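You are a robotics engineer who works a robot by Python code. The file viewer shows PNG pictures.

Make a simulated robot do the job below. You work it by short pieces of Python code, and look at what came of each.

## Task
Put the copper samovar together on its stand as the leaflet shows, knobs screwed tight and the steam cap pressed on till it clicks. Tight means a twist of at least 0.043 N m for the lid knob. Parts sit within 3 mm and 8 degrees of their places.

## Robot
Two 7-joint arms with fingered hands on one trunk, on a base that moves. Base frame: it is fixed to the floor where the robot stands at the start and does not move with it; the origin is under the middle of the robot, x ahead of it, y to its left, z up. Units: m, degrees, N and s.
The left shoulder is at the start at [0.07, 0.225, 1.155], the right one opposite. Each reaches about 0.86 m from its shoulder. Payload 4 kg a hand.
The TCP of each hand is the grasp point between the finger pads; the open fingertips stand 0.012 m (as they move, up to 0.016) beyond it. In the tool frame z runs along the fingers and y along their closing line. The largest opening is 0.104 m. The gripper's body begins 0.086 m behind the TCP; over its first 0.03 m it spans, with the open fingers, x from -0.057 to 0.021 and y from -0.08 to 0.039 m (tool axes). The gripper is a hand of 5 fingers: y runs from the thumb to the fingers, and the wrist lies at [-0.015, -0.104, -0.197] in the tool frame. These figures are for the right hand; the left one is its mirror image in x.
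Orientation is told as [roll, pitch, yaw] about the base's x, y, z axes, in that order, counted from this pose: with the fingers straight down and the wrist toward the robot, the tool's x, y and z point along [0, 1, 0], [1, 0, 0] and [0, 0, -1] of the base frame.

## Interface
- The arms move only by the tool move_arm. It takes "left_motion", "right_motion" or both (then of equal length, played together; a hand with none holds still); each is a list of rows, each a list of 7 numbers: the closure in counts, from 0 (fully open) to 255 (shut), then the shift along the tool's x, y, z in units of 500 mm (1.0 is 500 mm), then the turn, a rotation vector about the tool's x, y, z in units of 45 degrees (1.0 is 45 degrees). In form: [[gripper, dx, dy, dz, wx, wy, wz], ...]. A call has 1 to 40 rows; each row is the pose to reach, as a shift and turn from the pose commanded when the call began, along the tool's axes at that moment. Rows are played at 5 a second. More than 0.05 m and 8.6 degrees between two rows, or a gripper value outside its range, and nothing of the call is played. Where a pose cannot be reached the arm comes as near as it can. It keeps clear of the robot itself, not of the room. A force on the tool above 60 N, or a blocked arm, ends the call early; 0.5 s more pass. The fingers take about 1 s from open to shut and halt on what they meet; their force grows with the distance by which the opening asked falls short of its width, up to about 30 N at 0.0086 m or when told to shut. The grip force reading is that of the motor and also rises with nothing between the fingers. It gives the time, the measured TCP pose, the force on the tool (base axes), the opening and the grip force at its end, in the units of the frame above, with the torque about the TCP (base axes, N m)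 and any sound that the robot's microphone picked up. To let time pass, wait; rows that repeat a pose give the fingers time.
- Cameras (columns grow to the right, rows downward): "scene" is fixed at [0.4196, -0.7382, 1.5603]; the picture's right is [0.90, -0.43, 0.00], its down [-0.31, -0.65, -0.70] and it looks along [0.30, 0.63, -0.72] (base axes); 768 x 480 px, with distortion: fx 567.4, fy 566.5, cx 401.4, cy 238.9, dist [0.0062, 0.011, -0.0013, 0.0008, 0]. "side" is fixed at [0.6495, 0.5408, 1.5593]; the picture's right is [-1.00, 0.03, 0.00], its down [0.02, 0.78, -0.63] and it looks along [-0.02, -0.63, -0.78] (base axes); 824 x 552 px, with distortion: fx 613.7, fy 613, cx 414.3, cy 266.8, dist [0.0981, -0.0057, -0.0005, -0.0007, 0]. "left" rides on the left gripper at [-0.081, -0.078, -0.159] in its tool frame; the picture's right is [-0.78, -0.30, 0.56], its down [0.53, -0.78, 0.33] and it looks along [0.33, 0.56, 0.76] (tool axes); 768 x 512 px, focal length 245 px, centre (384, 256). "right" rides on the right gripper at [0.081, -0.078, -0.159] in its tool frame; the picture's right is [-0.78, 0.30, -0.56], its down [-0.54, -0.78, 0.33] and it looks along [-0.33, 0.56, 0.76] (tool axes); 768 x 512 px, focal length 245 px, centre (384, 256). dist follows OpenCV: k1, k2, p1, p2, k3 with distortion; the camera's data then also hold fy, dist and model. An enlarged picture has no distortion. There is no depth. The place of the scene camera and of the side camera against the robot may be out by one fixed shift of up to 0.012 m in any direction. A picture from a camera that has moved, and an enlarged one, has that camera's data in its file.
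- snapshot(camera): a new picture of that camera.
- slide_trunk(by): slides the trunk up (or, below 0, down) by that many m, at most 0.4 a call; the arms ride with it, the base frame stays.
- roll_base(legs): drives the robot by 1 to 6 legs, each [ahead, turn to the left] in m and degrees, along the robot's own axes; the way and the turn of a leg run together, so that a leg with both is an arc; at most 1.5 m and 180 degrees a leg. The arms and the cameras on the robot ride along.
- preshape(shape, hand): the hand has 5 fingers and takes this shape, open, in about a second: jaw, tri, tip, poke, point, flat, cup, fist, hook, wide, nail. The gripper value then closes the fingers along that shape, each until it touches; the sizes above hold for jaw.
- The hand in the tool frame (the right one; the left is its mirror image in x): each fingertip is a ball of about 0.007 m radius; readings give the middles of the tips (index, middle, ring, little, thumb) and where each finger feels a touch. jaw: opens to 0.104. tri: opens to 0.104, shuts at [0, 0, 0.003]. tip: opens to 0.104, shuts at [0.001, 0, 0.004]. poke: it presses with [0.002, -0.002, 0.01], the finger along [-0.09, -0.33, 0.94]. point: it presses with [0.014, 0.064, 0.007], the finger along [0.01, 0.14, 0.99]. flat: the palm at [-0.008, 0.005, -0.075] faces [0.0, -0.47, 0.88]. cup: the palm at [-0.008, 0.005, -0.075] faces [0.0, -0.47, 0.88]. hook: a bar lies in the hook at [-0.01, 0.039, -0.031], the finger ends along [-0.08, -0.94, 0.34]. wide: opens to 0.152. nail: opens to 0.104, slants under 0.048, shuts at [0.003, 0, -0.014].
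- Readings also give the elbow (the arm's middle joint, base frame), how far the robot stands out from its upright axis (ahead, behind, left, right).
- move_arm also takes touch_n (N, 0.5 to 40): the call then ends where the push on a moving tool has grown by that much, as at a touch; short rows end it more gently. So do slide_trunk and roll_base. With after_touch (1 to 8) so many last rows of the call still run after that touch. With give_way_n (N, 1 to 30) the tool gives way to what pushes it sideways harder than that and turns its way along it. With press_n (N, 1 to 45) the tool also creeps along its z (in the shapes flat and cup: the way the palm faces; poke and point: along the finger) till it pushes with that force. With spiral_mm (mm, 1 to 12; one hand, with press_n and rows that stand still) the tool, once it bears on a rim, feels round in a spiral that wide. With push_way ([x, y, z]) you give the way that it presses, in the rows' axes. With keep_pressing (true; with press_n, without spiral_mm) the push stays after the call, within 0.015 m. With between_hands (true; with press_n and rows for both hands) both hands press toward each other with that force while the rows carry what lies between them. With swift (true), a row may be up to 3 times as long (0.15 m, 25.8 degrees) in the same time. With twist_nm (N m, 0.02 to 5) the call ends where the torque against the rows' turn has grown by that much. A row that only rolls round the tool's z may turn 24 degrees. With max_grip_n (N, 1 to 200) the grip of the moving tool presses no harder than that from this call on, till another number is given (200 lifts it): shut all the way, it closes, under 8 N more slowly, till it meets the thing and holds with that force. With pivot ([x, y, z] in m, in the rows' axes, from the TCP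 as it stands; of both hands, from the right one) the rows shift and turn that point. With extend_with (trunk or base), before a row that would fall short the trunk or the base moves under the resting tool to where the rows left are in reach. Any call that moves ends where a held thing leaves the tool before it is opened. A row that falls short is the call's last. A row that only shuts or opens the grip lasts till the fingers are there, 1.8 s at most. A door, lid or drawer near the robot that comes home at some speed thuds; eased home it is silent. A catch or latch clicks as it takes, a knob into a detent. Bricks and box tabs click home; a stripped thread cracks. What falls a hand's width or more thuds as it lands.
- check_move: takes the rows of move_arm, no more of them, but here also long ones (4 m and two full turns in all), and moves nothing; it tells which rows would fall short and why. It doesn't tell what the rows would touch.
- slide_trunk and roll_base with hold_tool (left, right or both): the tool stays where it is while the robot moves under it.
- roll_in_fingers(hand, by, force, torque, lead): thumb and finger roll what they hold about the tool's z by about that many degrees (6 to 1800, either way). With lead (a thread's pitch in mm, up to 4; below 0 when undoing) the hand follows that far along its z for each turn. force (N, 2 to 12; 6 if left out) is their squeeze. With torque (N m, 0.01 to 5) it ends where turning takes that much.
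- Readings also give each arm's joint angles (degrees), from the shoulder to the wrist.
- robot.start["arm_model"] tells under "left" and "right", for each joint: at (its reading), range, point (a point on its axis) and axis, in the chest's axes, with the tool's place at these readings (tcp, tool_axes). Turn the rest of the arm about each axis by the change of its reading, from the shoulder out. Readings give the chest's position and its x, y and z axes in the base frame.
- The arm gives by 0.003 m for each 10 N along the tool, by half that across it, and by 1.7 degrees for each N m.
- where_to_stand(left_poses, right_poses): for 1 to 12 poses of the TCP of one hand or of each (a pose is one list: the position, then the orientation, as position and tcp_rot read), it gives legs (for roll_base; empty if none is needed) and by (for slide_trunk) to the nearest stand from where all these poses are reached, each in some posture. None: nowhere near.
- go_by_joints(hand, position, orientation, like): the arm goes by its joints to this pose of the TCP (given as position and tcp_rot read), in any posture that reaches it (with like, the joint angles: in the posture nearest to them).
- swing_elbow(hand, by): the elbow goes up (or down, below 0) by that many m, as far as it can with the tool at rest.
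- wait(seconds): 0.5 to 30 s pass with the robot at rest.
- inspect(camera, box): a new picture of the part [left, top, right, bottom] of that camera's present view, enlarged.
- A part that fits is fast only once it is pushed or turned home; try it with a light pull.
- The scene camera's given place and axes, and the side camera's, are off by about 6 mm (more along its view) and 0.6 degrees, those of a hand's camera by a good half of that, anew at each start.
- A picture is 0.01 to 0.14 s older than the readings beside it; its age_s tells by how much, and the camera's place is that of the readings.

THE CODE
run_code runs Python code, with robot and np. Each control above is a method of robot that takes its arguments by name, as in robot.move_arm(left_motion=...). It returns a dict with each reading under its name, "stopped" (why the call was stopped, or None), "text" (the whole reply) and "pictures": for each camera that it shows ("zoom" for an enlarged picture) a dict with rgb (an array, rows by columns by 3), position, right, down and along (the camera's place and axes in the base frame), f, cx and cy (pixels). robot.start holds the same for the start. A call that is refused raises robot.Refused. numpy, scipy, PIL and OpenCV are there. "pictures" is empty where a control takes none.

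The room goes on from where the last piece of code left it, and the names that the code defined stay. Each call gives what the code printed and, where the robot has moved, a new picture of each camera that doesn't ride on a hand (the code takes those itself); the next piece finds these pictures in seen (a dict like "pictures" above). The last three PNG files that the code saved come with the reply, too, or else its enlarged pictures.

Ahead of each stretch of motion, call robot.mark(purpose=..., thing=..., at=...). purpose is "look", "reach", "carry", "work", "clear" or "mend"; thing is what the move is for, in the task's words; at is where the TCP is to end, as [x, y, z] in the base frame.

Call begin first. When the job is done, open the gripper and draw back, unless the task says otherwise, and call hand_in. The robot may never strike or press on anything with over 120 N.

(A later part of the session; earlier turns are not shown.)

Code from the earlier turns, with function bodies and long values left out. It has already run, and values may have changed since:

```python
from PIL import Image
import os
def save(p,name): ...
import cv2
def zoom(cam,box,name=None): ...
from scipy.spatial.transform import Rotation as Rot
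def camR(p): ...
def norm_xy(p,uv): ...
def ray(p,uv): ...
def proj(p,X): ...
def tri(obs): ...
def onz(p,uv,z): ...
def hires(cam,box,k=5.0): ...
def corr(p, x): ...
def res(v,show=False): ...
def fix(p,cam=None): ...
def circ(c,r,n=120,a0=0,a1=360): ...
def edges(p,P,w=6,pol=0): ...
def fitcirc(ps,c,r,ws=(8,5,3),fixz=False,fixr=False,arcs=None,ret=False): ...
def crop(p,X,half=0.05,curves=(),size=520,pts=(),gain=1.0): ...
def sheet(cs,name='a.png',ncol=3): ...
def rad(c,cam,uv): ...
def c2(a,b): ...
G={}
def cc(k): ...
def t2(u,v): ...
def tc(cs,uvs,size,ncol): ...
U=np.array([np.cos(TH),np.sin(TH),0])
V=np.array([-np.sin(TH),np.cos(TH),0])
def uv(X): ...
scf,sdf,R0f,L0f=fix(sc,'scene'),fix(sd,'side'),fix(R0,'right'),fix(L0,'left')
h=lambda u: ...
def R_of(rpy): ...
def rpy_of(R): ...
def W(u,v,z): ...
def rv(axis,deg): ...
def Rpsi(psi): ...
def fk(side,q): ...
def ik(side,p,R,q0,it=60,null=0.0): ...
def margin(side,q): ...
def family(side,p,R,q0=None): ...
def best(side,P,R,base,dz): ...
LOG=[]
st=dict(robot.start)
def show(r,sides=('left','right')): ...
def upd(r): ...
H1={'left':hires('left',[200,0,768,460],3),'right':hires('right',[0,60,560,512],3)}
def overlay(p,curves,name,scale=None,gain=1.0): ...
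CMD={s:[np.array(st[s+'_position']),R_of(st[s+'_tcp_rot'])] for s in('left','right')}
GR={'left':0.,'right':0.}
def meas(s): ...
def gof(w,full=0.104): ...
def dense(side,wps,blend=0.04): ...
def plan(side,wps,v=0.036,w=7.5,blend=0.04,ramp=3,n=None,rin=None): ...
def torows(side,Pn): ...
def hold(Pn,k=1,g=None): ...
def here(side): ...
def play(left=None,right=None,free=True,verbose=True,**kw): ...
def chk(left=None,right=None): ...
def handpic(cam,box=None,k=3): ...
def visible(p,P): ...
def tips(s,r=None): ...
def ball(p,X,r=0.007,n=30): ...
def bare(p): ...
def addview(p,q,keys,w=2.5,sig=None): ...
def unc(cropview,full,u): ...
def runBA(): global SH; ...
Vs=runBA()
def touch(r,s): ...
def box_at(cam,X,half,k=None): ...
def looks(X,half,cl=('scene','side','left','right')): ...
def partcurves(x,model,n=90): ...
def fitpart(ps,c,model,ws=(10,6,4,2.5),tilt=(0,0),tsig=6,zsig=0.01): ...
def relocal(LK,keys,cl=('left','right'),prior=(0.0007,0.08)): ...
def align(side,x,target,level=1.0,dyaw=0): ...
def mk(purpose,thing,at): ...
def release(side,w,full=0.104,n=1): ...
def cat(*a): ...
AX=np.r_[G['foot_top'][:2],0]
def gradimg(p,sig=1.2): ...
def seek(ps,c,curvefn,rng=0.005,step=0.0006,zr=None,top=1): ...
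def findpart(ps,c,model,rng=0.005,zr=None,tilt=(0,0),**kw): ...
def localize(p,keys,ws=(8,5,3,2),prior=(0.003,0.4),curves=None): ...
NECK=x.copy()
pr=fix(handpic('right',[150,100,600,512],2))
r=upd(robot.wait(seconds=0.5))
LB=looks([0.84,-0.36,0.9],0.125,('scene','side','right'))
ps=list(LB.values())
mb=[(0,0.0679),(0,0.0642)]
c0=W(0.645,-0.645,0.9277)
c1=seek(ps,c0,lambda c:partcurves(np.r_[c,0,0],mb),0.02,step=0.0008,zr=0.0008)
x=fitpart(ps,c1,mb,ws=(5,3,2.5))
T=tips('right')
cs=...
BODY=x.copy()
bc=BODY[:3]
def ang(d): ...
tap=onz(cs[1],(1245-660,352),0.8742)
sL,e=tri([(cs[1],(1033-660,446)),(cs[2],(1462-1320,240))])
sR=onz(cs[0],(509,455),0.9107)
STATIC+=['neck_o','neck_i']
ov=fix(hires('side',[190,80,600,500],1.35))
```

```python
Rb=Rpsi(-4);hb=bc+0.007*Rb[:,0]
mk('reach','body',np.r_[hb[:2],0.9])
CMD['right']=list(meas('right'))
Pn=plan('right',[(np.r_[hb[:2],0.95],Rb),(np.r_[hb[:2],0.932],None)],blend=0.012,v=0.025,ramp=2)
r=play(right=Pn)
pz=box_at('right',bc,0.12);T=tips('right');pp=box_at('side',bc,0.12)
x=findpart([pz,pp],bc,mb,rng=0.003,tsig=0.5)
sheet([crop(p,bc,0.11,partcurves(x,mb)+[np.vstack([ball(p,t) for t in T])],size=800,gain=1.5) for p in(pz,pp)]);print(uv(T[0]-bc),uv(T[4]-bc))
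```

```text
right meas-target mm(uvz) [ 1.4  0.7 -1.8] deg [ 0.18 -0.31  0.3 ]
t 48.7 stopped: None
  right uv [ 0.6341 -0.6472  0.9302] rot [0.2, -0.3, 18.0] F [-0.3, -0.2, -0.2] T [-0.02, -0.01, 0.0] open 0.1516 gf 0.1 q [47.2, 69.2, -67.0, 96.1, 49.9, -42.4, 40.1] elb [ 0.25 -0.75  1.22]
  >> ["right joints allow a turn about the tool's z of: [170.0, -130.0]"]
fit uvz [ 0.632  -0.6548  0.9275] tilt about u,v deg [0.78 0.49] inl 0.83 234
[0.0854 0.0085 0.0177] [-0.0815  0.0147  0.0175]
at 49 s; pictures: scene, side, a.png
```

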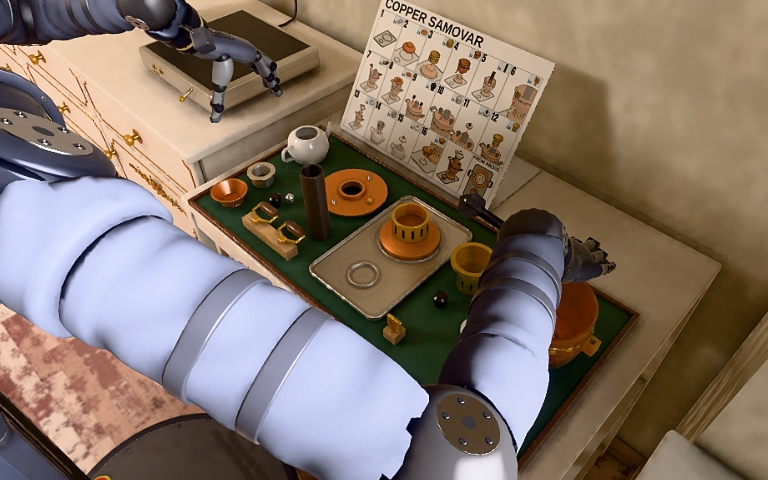

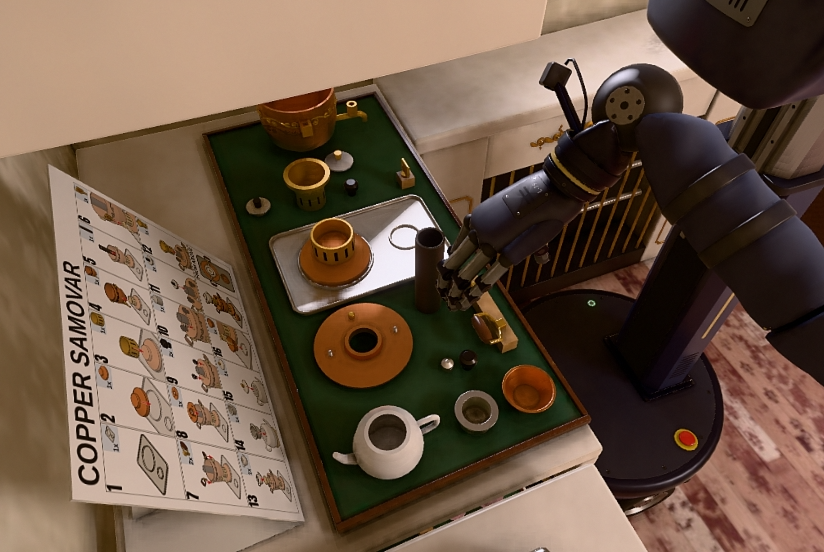

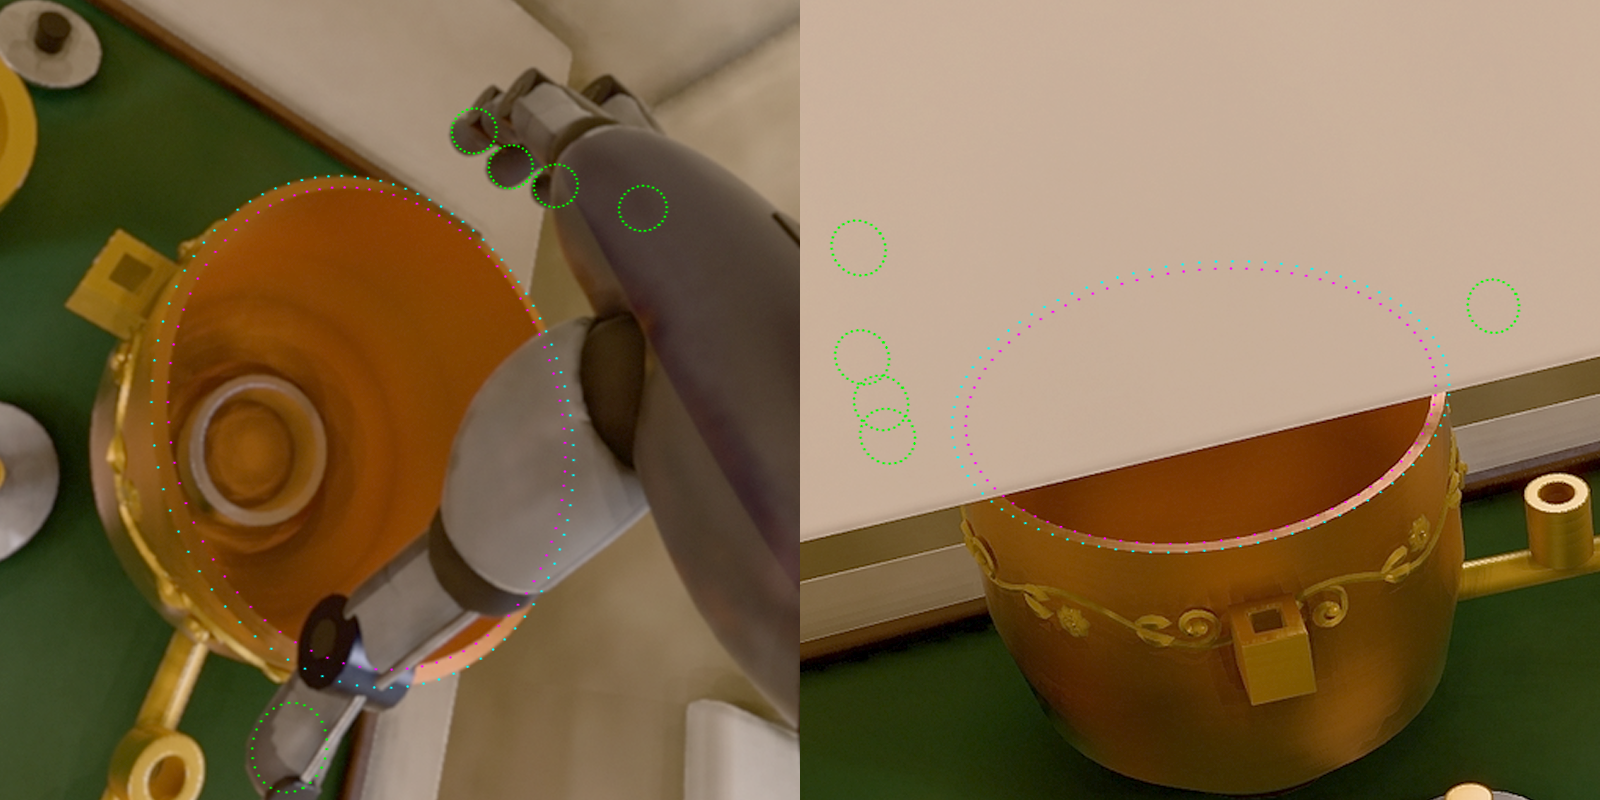

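```python
Pn=plan('right',[(np.r_[hb[:2],0.92]-0.0005*U,Rb),(np.r_[hb[:2],0.901]-0.0005*U,None)],blend=0.004,v=0.006,ramp=0)
r=play(right=Pn,touch_n=2.5);touch(r,'right')
if not r['stopped']:
    r=play(right=hold(here('right'),3,255)[1:],max_grip_n=30,free=False);touch(r,'right')
pz=box_at('right',bc,0.12);T=tips('right');pp=box_at('side',bc,0.12)
x=findpart([pz,pp],bc,mb,rng=0.004,tsig=2)
sheet([crop(p,bc,0.11,partcurves(x,mb)+[np.vstack([ball(p,t) for t in T])],size=800,gain=1.5) for p in(pz,pp)]);print(uv(T[0]-bc),uv(T[4]-bc))
```

```text
right meas-target mm(uvz) [0.1 1.  8.5] deg [ 0.11  0.09 -0.1 ]
t 50.4 stopped: stopped in row 6 (right hand): the force on the tool changed by as much as was asked; the commanded pose now lies on the row's line, as far along as the tool got
  right uv [ 0.6323 -0.6469  0.9095] rot [0.1, 0.1, 17.6] F [0.0, -1.2, 0.8] T [0.0, 0.08, -0.02] open 0.1516 gf 0.0 q [45.4, 67.6, -67.3, 93.9, 48.0, -41.1, 40.9] elb [ 0.25 -0.75  1.21]
  >> ["right joints allow a turn about the tool's z of: [180.0, -120.0]", "stopped in row 6 (right hand): the force on the tool changed by as much as was asked; the commanded pose now lies on the row's line, as far along as the tool got"]
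   right_fingertips: [[0.0062, 0.0834, -0.0147], [-0.0113, 0.0824, -0.0133], [-0.0272, 0.0839, -0.0176], [-0.0461, 0.0774, -0.038], [-0.0002, -0.0835, -0.0158]]
   right_touch: [-, -, -, -, [-0.0007, -0.0661, -0.0181]]
fit uvz [ 0.6329 -0.6562  0.9283] tilt about u,v deg [-0.77 -0.04] inl 0.86 237
[ 0.0837  0.0082 -0.0036] [-0.0832  0.0138 -0.0022]
at 50 s; pictures: scene, side, a.png
```

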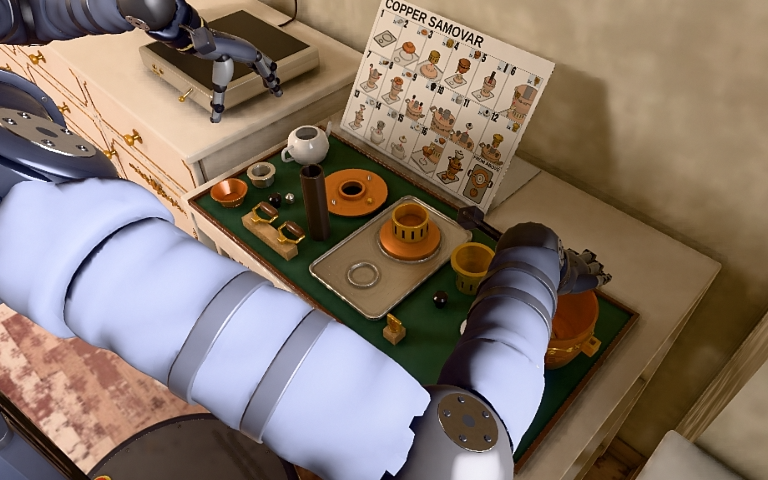

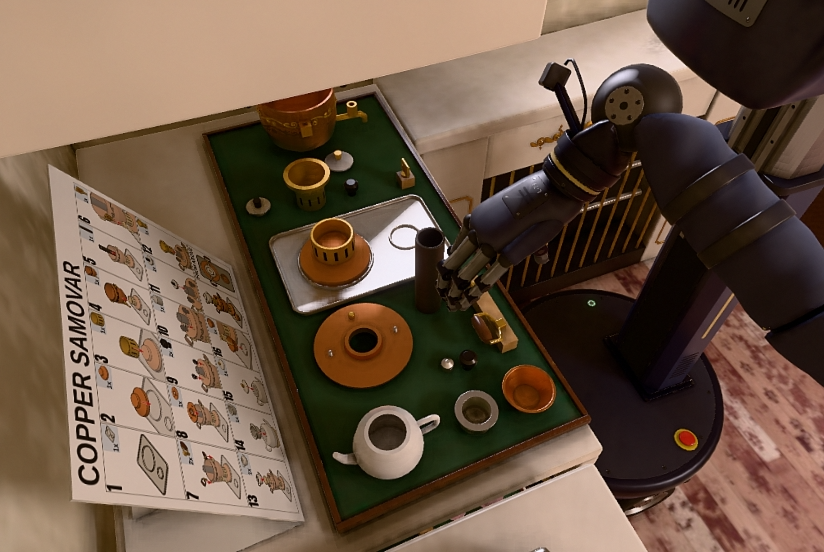

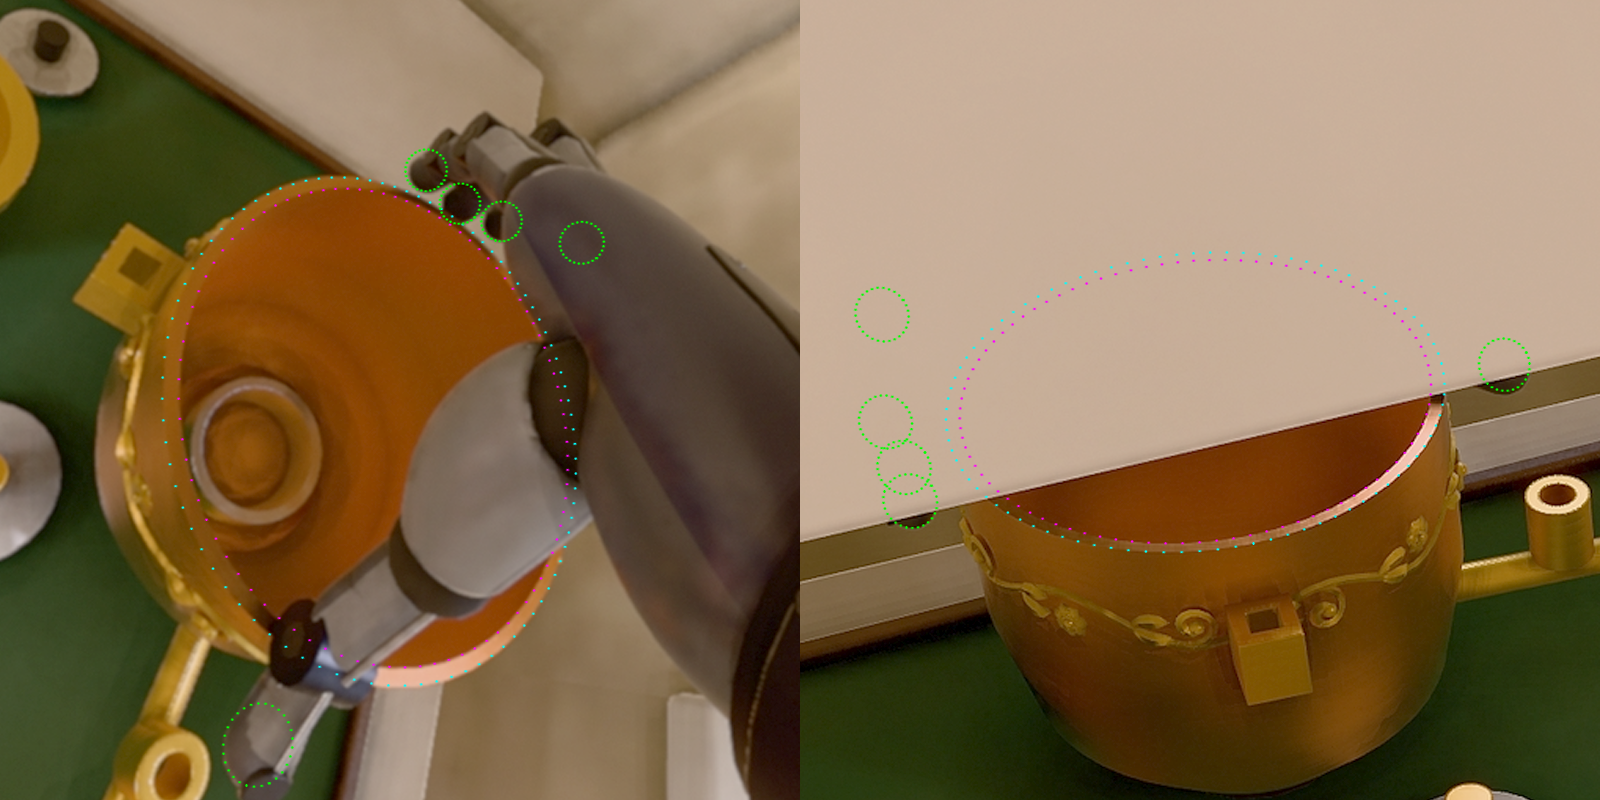

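```python
def totool(s,X,r=None):
    r=r or st;return (np.array(X)-np.array(r[s+'_position']))@R_of(r[s+'_tcp_rot'])
def fromtool(s,X,r=None):
    r=r or st;return np.array(r[s+'_position'])+np.array(X)@R_of(r[s+'_tcp_rot']).T
def sideview(p,s,x0,ylim=(-0.12,0.12),zlim=(-0.13,0.03),res=0.00025,r=None,gain=1.8):
    ys=np.arange(*ylim,res);zs=np.arange(*zlim,res);Y,Zz=np.meshgrid(ys,zs)
    P=fromtool(s,np.c_[np.full(Y.size,x0),Y.ravel(),Zz.ravel()],r);u=proj(p,P).reshape(*Y.shape,2).astype(np.float32)
    im=cv2.remap(np.asarray(p['rgb']).astype(np.uint8),u[...,0],u[...,1],cv2.INTER_LINEAR);im=(255*(im/255.)**(1/gain)).astype(np.uint8)
    for y in np.arange(-0.2,0.2,0.02):
        c=int(round((y-ylim[0])/res));cv2.line(im,(c,0),(c,im.shape[0]),(0,255,255) if abs(y)<1e-6 else (120,160,160),1);cv2.putText(im,'%d'%round(y*1000),(c+2,12),0,0.4,(255,255,255),1)
    for z in np.arange(-0.2,0.2,0.02):
        c=int(round((z-zlim[0])/res));cv2.line(im,(0,c),(im.shape[1],c),(0,255,255) if abs(z)<1e-6 else (120,160,160),1);cv2.putText(im,'%d'%round(z*1000),(2,c-2),0,0.4,(255,255,255),1)
    return im
pr=fix(handpic('right',[290,130,560,470],3))
Image.fromarray(np.vstack([sideview(pr,'right',0.0),sideview(pr,'right',0.01)])).save('a.png')
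pl=fix(handpic('left'));print(proj(pl,meas('right')[0]))
```

```text
[[1079.8777 -188.5627]]
at 50 s; pictures: a.png
```

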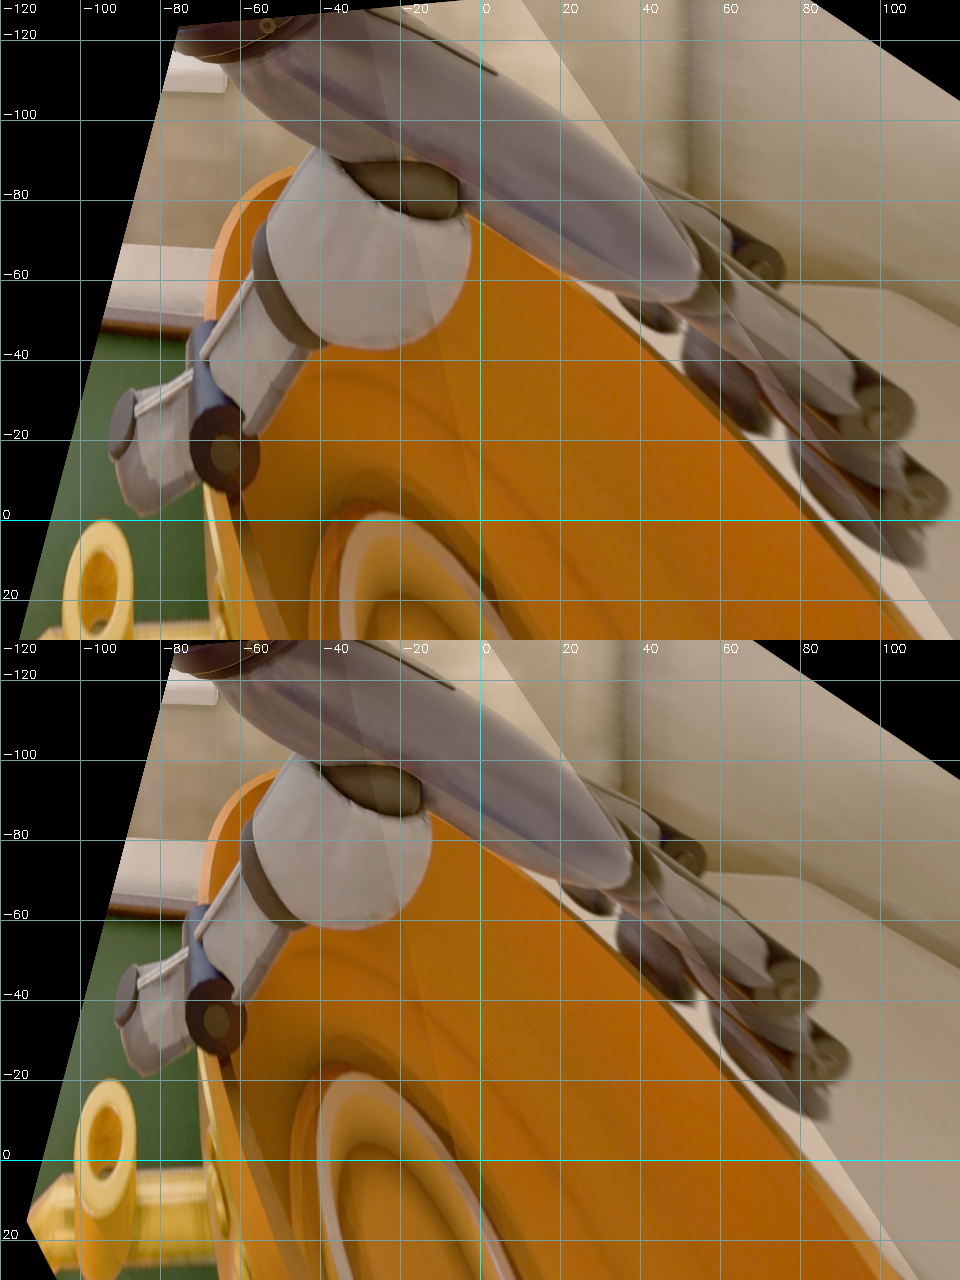

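```python
bc=np.array([*x[:2],0.9277]);print(uv(bc))
# right wall and window sill
q1=dict(Vs[3],rgb=H1['right']['rgb'])
X,e=tri([(scf,(1338/2,860/2)),(q1,(1262/0.9,922/0.9))]);print('sill corner',uv(X),e)
X,e=tri([(scf,(1445/2,528/2)),(fix(pr),proj(fix(pr),[1,0,0])[0])]) if False else (None,None)
for u_ in [(1350,880),(1536,690)]:
    o,d=ray(scf,np.array(u_)/2);print([uv(o+d*(vv-o@V)/(d@V)).round(3) for vv in(-0.88,-0.9,-0.95)])
def dirv(a): return np.cos(np.radians(a))*U+np.sin(np.radians(a))*V
def pinch(c,a,zt,tilt=0):
    R=Rpsi(a-180);return np.r_[(c+0.0665*dirv(a))[:2],zt],R@rv([1,0,0],tilt)
b0=np.array(st['chest position'])
res_=[]
for hd in(18.7,5,-5,-15):
  for aL,aR in((115,245),(120,240),(110,250),(130,250),(140,250)):
    o=[]
    for c,zt,da in((bc,0.92,0),(bc,1.01,0),(AX,0.975,4)):
        for s,a in(('left',aL),('right',aR)):
            P,R=pinch(c,a+da-4,zt);m,q,el=best(s,P,R,(b0[0],b0[1],hd),0.147);o.append((round(m),None if el is None else round(float(el@V),2)))
    print(hd,aL,aR,o)
```

```text
[ 0.6329 -0.6562  0.9277]
sill corner [ 0.6011 -0.8682  0.8664] [0.0003 0.0003]
[array([ 0.598, -0.88 ,  0.86 ]), array([ 0.821, -0.9  ,  0.532]), array([ 1.378, -0.95 , -0.288])]
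[array([ 0.504, -0.88 ,  1.182]), array([ 0.682, -0.9  ,  1.005]), array([ 1.128, -0.95 ,  0.563])]
18.7 115 245 [(-99, None), (47, -0.74), (-99, None), (44, -0.76), (44, 0.09), (53, -0.7)]
18.7 120 240 [(-99, None), (51, -0.75), (-16, -0.23), (47, -0.76), (44, 0.09), (49, -0.69)]
18.7 110 250 [(-99, None), (43, -0.73), (-99, None), (41, -0.75), (44, 0.08), (57, -0.69)]
18.7 130 250 [(-99, None), (43, -0.73), (-15, -0.23), (41, -0.75), (43, 0.08), (57, -0.69)]
18.7 140 250 [(-99, None), (43, -0.73), (-18, -0.24), (41, -0.75), (41, 0.07), (57, -0.69)]
5 115 245 [(9, -0.21), (41, -0.71), (13, -0.19), (41, -0.74), (43, 0.09), (50, -0.67)]
5 120 240 [(9, -0.21), (48, -0.73), (12, -0.19), (46, -0.75), (40, 0.09), (52, -0.68)]
5 110 250 [(8, -0.21), (31, -0.69), (12, -0.19), (38, -0.73), (45, 0.1), (48, -0.66)]
5 130 250 [(7, -0.21), (31, -0.69), (10, -0.2), (38, -0.73), (37, 0.09), (48, -0.66)]
5 140 250 [(4, -0.23), (31, -0.69), (7, -0.22), (38, -0.73), (35, 0.06), (48, -0.66)]
-5 115 245 [(26, -0.19), (-99, None), (29, -0.18), (32, -0.69), (34, 0.1), (34, -0.63)]
-5 120 240 [(26, -0.19), (27, -0.68), (28, -0.19), (41, -0.71), (31, 0.1), (36, -0.64)]
-5 110 250 [(26, -0.19), (-99, None), (29, -0.18), (16, -0.66), (36, 0.1), (31, -0.62)]
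-5 130 250 [(23, -0.21), (-99, None), (26, -0.2), (16, -0.66), (28, 0.09), (31, -0.62)]
-5 140 250 [(20, -0.22), (-99, None), (22, -0.22), (16, -0.66), (26, 0.07), (31, -0.62)]
-15 115 245 [(42, -0.19), (-99, None), (45, -0.18), (-99, None), (26, 0.1), (16, -0.58)]
-15 120 240 [(41, -0.19), (-99, None), (44, -0.19), (-99, None), (24, 0.1), (19, -0.6)]
-15 110 250 [(42, -0.18), (-99, None), (45, -0.18), (-99, None), (29, 0.1), (11, -0.56)]
-15 130 250 [(38, -0.2), (-99, None), (41, -0.2), (-99, None), (20, 0.09), (11, -0.56)]
-15 140 250 [(35, -0.22), (-99, None), (37, -0.23), (-99, None), (18, 0.07), (11, -0.56)]
at 50 s; pictures: none, as the robot has not moved
```

```python
mk('mend','body',np.r_[bc[:2],0.98])
p0=CMD['right'][0];PR,RR=pinch(bc,236,0.98)
Pn=plan('right',[(p0+[0,0,0.045],None),(PR,RR)],blend=0.03,v=0.03,ramp=2)
chk(right=Pn)
r=play(right=Pn)
r=upd(robot.preshape(shape='tri',hand='right'));r=upd(robot.preshape(shape='tri',hand='left'));GR['left']=GR['right']=0.
CMD['left']=list(meas('left'))
def long(side,wps):
    p0,R0_=CMD[side];return np.array([np.r_[w[0],Rot.from_matrix(R0_.T@w[1]).as_rotvec(),w[2]] for w in wps])
for aL,aR in((120,240),(115,245),(110,250)):
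    PL,RL=pinch(AX,aL,0.975);PR,RR=pinch(AX,aR,0.975)
    print(aL,aR);chk(left=long('left',[(PL,RL,gof(0.025))]),right=long('right',[(PR,RR,gof(0.025))]))
```

```text
check 12 rows: every row is in reach
right fingertips at the last pose, as now bent (base frame): [[0.829, -0.359, 0.994], [0.845, -0.363, 0.992], [0.861, -0.365, 0.996], [0.879, -0.375, 1.017], [0.799, -0.523, 0.995]]
right meas-target mm(uvz) [-0.8 -0.8 -0.6] deg [ 0.11 -0.19 -0.1 ]
t 53.3 stopped: None
  right uv [ 0.5949 -0.7121  0.9794] rot [-0.1, -0.2, 77.6] F [0.1, 0.4, 1.0] T [0.01, -0.02, -0.02] open 0.1516 gf 0.1 q [49.9, 70.4, -57.2, 70.7, 115.6, -65.5, -72.3] elb [ 0.25 -0.76  1.23]
  >> ["right joints allow a turn about the tool's z of: [220.0, -110.0]"]
120 240
check 1 rows: every row is in reach
left fingertips at the last pose, as now bent (base frame): [[0.744, -0.086, 0.971], [0.756, -0.073, 0.97], [0.714, -0.019, 1.029], [0.72, -0.009, 1.035], [0.657, -0.006, 0.972]]
right fingertips at the last pose, as now bent (base frame): [[0.747, -0.094, 0.971], [0.764, -0.094, 0.97], [0.77, -0.162, 1.029], [0.781, -0.164, 1.035], [0.738, -0.211, 0.974]]
115 245
check 1 rows: every row is in reach
left fingertips at the last pose, as now bent (base frame): [[0.744, -0.085, 0.971], [0.757, -0.073, 0.97], [0.72, -0.016, 1.029], [0.726, -0.007, 1.035], [0.664, 0.002, 0.972]]
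right fingertips at the last pose, as now bent (base frame): [[0.747, -0.095, 0.971], [0.764, -0.094, 0.97], [0.777, -0.16, 1.029], [0.788, -0.162, 1.035], [0.749, -0.212, 0.974]]
110 250
check 1 rows: every row is in reach
left fingertips at the last pose, as now bent (base frame): [[0.744, -0.084, 0.971], [0.758, -0.073, 0.97], [0.726, -0.013, 1.029], [0.733, -0.004, 1.035], [0.672, 0.01, 0.972]]
right fingertips at the last pose, as now bent (base frame): [[0.748, -0.095, 0.972], [0.765, -0.093, 0.97], [0.783, -0.158, 1.029], [0.794, -0.159, 1.035], [0.76, -0.212, 0.974]]
at 57 s; pictures: scene, side
```

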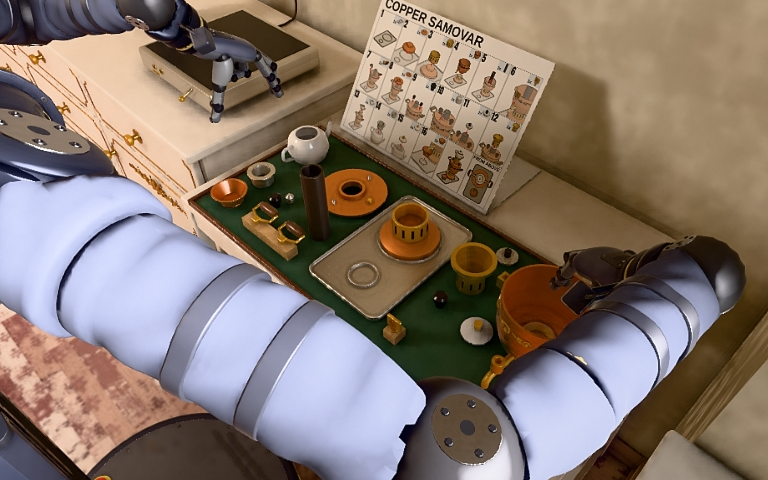

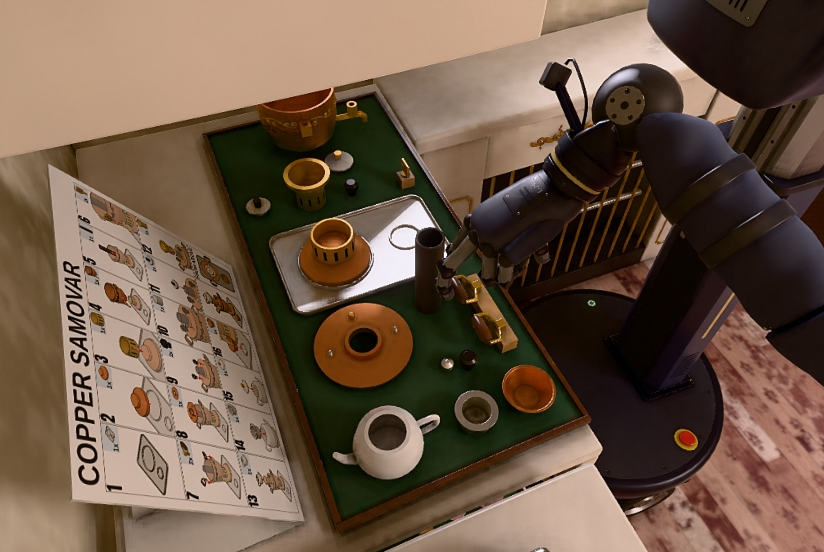

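```python
mk('reach','body',pinch(bc,116,0.92)[0])
r=upd(robot.roll_base(legs=[[0,-21]],hold_tool='right'));show(r);print(r['robot x, y, heading'])
for s in('left','right'):CMD[s]=list(meas(s))
LB=looks(bc-[0,0,0.02],0.11,('scene','side','left','right'));ps=list(LB.values())
x=findpart(ps,bc,mb,rng=0.004,tsig=1)
sheet([crop(p,bc-[0,0,0.02],0.11,partcurves(x,mb),size=500,gain=1.5) for p in ps],'a.png',4)
bc=np.r_[x[:2],0.9277]
PL,RL=pinch(bc,116,0.945);PR,RR=pinch(bc,236,0.945)
PnR=plan('right',[(PR+[0,0,0.02],RR,gof(0.024)),(PR,None)],v=0.012,ramp=2)
PnL=plan('left',[(PL+[0,0,0.06]+0.03*dirv(116),RL,gof(0.024)),(PL,None)],blend=0.04,ramp=4)
chk(left=PnL,right=PnR)
```

```text
t 60.9 stopped: None
  left uv [ 0.5708 -0.2617  1.0366] rot [0.0, 0.1, -2.5] F [0.6, -0.1, -0.1] T [-0.03, 0.0, 0.01] open 0.102 gf 0.0 q [46.3, 46.1, -57.0, 134.1, 31.9, -96.3, 67.5] elb [0.52 0.09 1.14]
  right uv [ 0.5947 -0.7142  0.9791] rot [0.0, -0.1, 77.5] F [1.1, 0.3, 0.1] T [-0.01, 0.0, 0.0] open 0.0966 gf 0.0 q [68.6, 32.5, -65.2, 45.0, 104.3, -75.2, -76.5] elb [ 0.25 -0.71  1.2 ]
[0.1763, -0.1644, -2.3]
fit uvz [ 0.6331 -0.6559  0.9267] tilt about u,v deg [ 0.9  -0.57] inl 0.59 497
check 15 rows: every row is in reach
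left fingertips at the last pose, as now bent (base frame): [[0.818, -0.377, 0.942], [0.831, -0.364, 0.941], [0.793, -0.308, 1.0], [0.799, -0.299, 1.006], [0.737, -0.291, 0.943]]
right fingertips at the last pose, as now bent (base frame): [[0.821, -0.382, 0.942], [0.838, -0.384, 0.941], [0.84, -0.452, 1.0], [0.85, -0.455, 1.006], [0.804, -0.498, 0.944]]
at 66 s; pictures: scene, side, a.png
```

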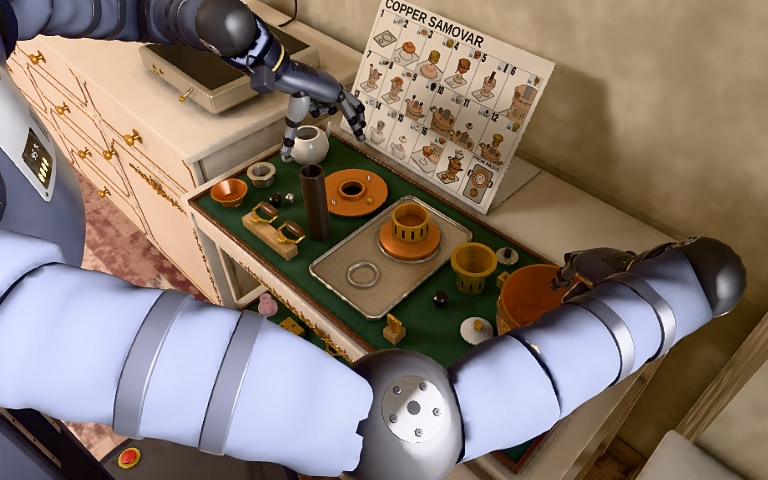

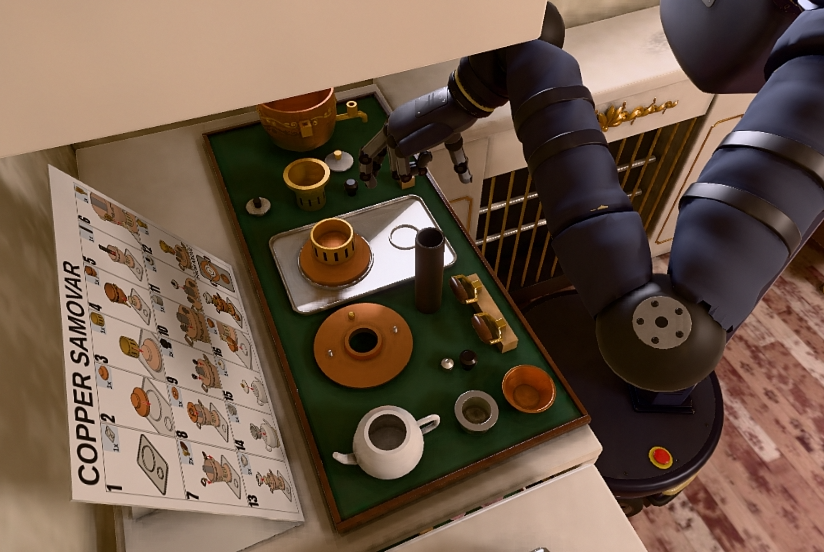

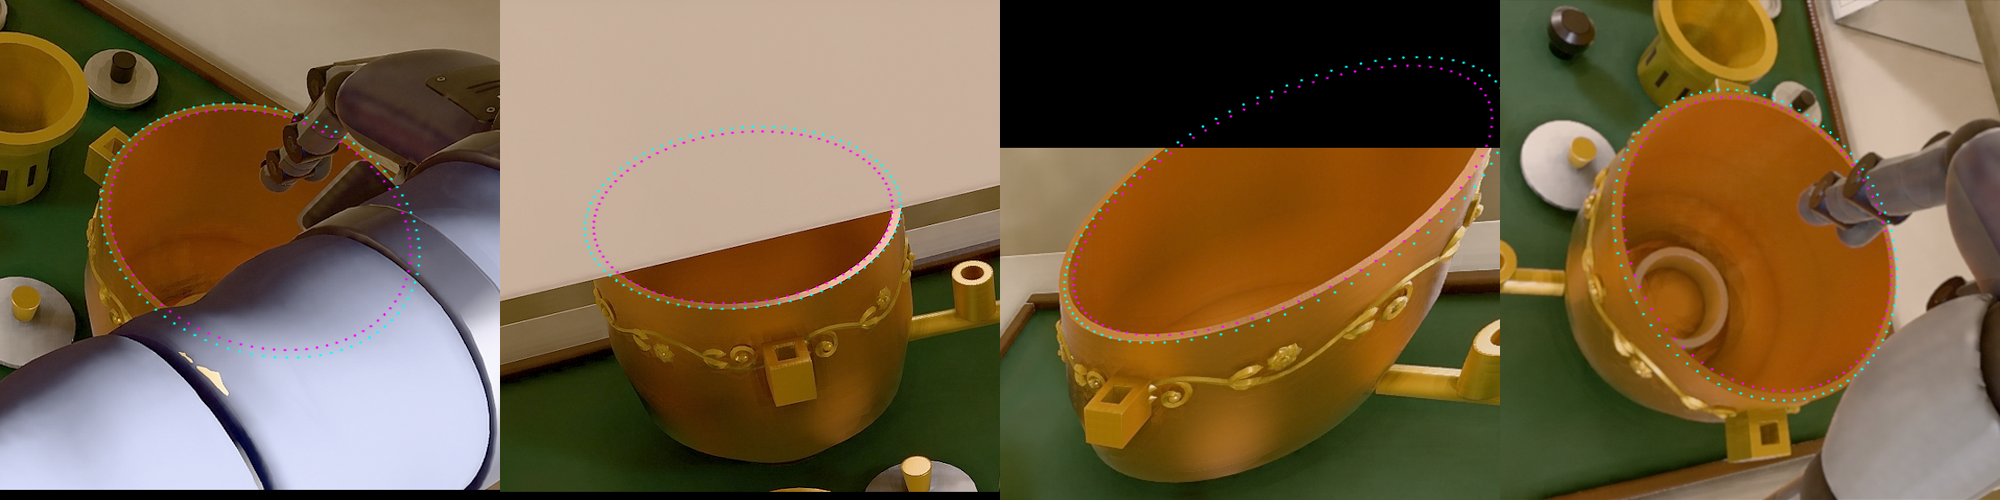

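```python
r=play(left=PnL,right=PnR);touch(r,'left');touch(r,'right')
LB=looks(bc-[0,0,0.0],0.11,('scene','side','left','right'));ps=list(LB.values())
x=findpart(ps[1:],bc,mb,rng=0.004,tsig=1)
TT=np.vstack([tips('left')[[0,1,4]],tips('right')[[0,1,4]]])
sheet([crop(p,bc,0.1,partcurves(x,mb)+[np.vstack([ball(p,t) for t in TT])],size=700,gain=1.5) for p in ps],'a.png',2)
print([round(float(np.linalg.norm((t-x[:3])[:2])),4) for t in TT])
```

```text
left meas-target mm(uvz) [ 0.8 -2.   0.4] deg [ 0.04 -0.31  0.3 ]
right meas-target mm(uvz) [0.9 0.3 0.2] deg [ 0.08 -0.06 -0.1 ]
t 71.0 stopped: None
  left uv [ 0.6048 -0.5982  0.9454] rot [0.3, -0.1, -42.0] F [0.6, 0.5, 0.5] T [-0.02, -0.02, 0.0] open 0.0228 gf 0.1 q [62.3, -2.3, -73.6, 59.8, 44.0, -55.0, 22.5] elb [ 0.51 -0.19  1.16]
  right uv [ 0.5968 -0.7107  0.9452] rot [0.0, -0.1, 77.6] F [0.7, -0.2, -0.3] T [-0.01, 0.0, 0.01] open 0.0245 gf 0.0 q [66.0, 30.0, -64.5, 40.9, 103.7, -73.3, -80.0] elb [ 0.26 -0.7   1.19]
  >> ["left joints allow a turn about the tool's z of: [50.0, -50.0]", "right joints allow a turn about the tool's z of: [190.0, -10.0]"]
   left_fingertips: [[-0.0092, 0.0187, 0.0042], [0.0096, 0.0181, 0.0036], [0.0248, -0.0071, -0.0545], [0.0363, -0.0075, -0.0604], [0.0, -0.0185, 0.0026]]
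   right_fingertips: [[0.008, 0.0184, 0.0045], [-0.0091, 0.019, 0.0036], [-0.0251, -0.007, -0.0551], [-0.0374, -0.0082, -0.0611], [0.0, -0.02, 0.004]]
fit uvz [ 0.632  -0.6554  0.9265] tilt about u,v deg [ 0.72 -0.58] inl 0.64 364
[0.0453, 0.0464, 0.0818, 0.0475, 0.0478, 0.0856]
at 71 s; pictures: scene, side, a.png
```

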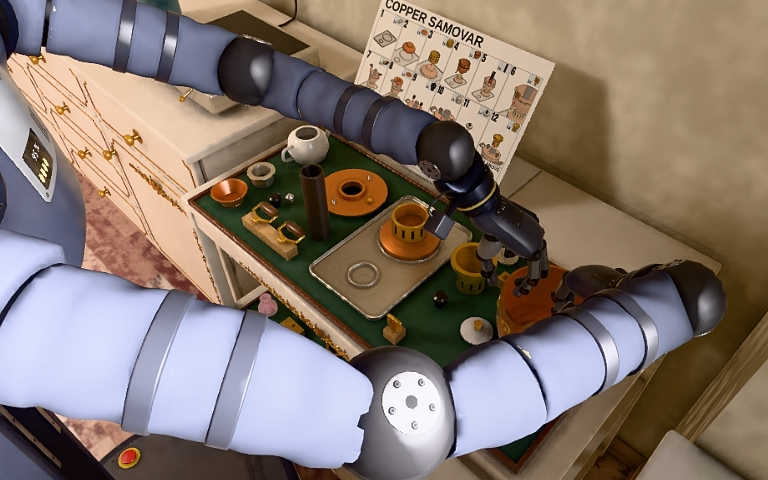

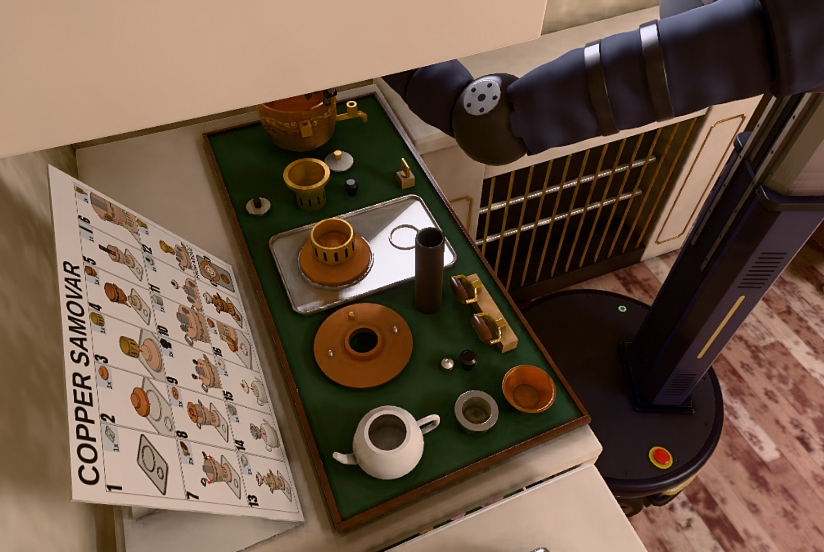

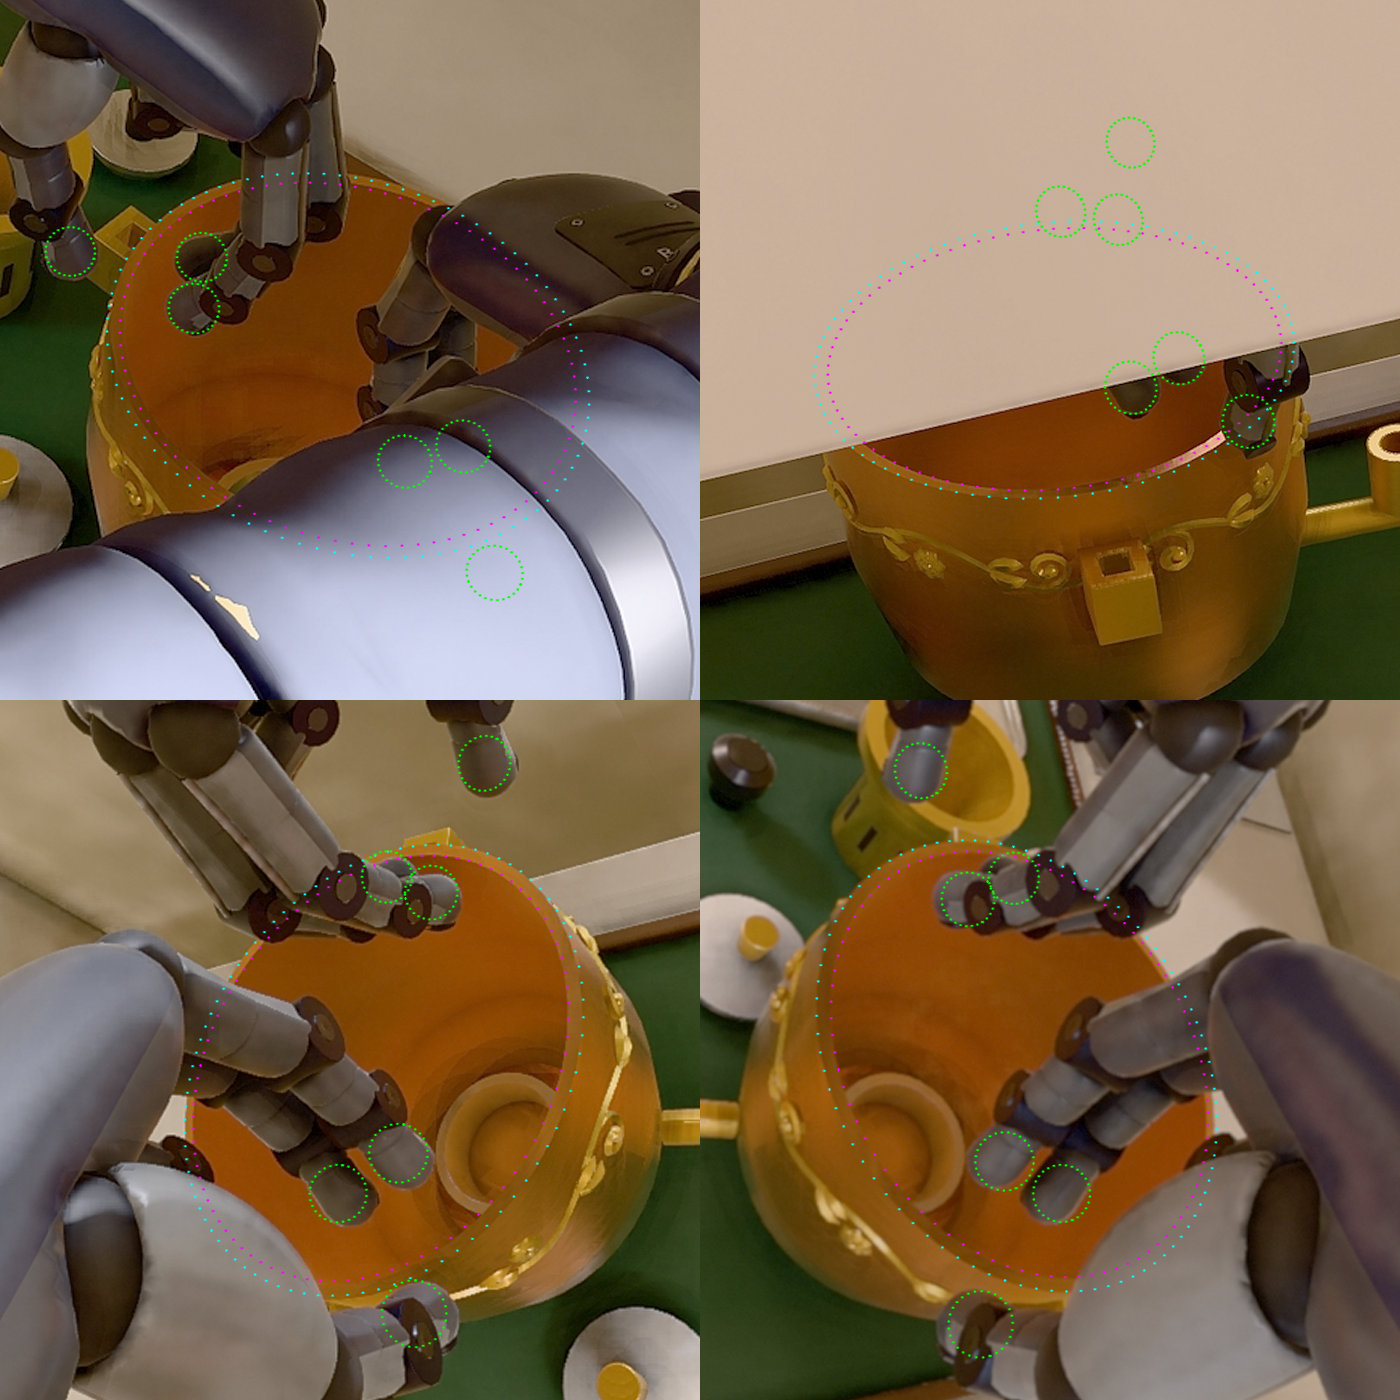

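```python
bc=np.r_[(x[:2]+bc[:2])/2,0.9275]
for s in('left','right'):CMD[s]=list(meas(s))
PL,RL=pinch(bc,116,0.919);PR,RR=pinch(bc,236,0.919)
PnL=plan('left',[(PL+[0,0,0.012],RL),(PL,None,gof(0.02))],v=0.009,ramp=1,n=4,blend=0.005);PnR=plan('right',[(PR+[0,0,0.012],RR),(PR,None,gof(0.02))],v=0.009,ramp=1,n=4,blend=0.005)
r=play(left=hold(hold(PnL,1),3,255),right=hold(hold(PnR,1),3,255),max_grip_n=25,free=False);touch(r,'left');touch(r,'right')
LB=looks(bc-[0,0,0.0],0.11,('side','left','right'));ps=list(LB.values())
x=findpart(ps,bc,mb,rng=0.004,tsig=2)
sheet([crop(p,bc,0.1,partcurves(x,mb),size=600,gain=1.5) for p in ps],'a.png',3)
```

```text
left meas-target mm(uvz) [-0.2  0.8 -0.6] deg [-0.13  0.27 -0.2 ]
right meas-target mm(uvz) [ 1.   0.6 -0.2] deg [ 0.  -0.  -0.1]
t 73.9 stopped: None
  left uv [ 0.6032 -0.5951  0.9184] rot [-0.3, 0.0, -42.5] F [1.5, -2.3, -1.0] T [0.0, -0.06, -0.06] open 0.0 gf 24.8 q [64.2, -1.8, -82.0, 57.3, 49.0, -48.5, 25.1] elb [ 0.52 -0.19  1.16]
  right uv [ 0.5964 -0.7102  0.9188] rot [0.0, 0.0, 77.6] F [1.1, 2.0, 0.1] T [0.06, -0.08, -0.1] open 0.0 gf 25.6 q [64.6, 27.8, -64.4, 36.3, 103.8, -72.1, -83.8] elb [ 0.27 -0.69  1.18]
  >> ["left joints allow a turn about the tool's z of: [40.0, -60.0]", "right joints allow a turn about the tool's z of: [190.0, -10.0]"]
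   left_mean force: [0.82, -1.09, 0.02]
   left_fingertips: [[-0.013, 0.0042, 0.0046], [0.0139, 0.0071, 0.0034], [0.0251, -0.007, -0.0614], [0.0355, -0.0082, -0.0667], [-0.0017, -0.0069, 0.0031]]
   left_touch: [[-0.0146, 0.0007, 0.0041], [0.0167, 0.0029, 0.0068], -, -, [-0.0022, -0.0035, 0.0031]]
   right_mean force: [0.03, 1.33, -0.04]
   right_fingertips: [[0.0127, 0.0051, 0.0026], [-0.0057, 0.0069, 0.0027], [-0.025, -0.0073, -0.0612], [-0.0362, -0.0074, -0.0661], [0.0016, -0.006, 0.0022]]
   right_touch: [[0.0127, 0.0014, 0.0031], [-0.0072, 0.0015, 0.0029], -, -, [0.0023, -0.0011, 0.0024]]
fit uvz [ 0.6295 -0.6537  0.9272] tilt about u,v deg [ 0.13 -0.7 ] inl 0.62 336
at 74 s; pictures: scene, side, a.png
```

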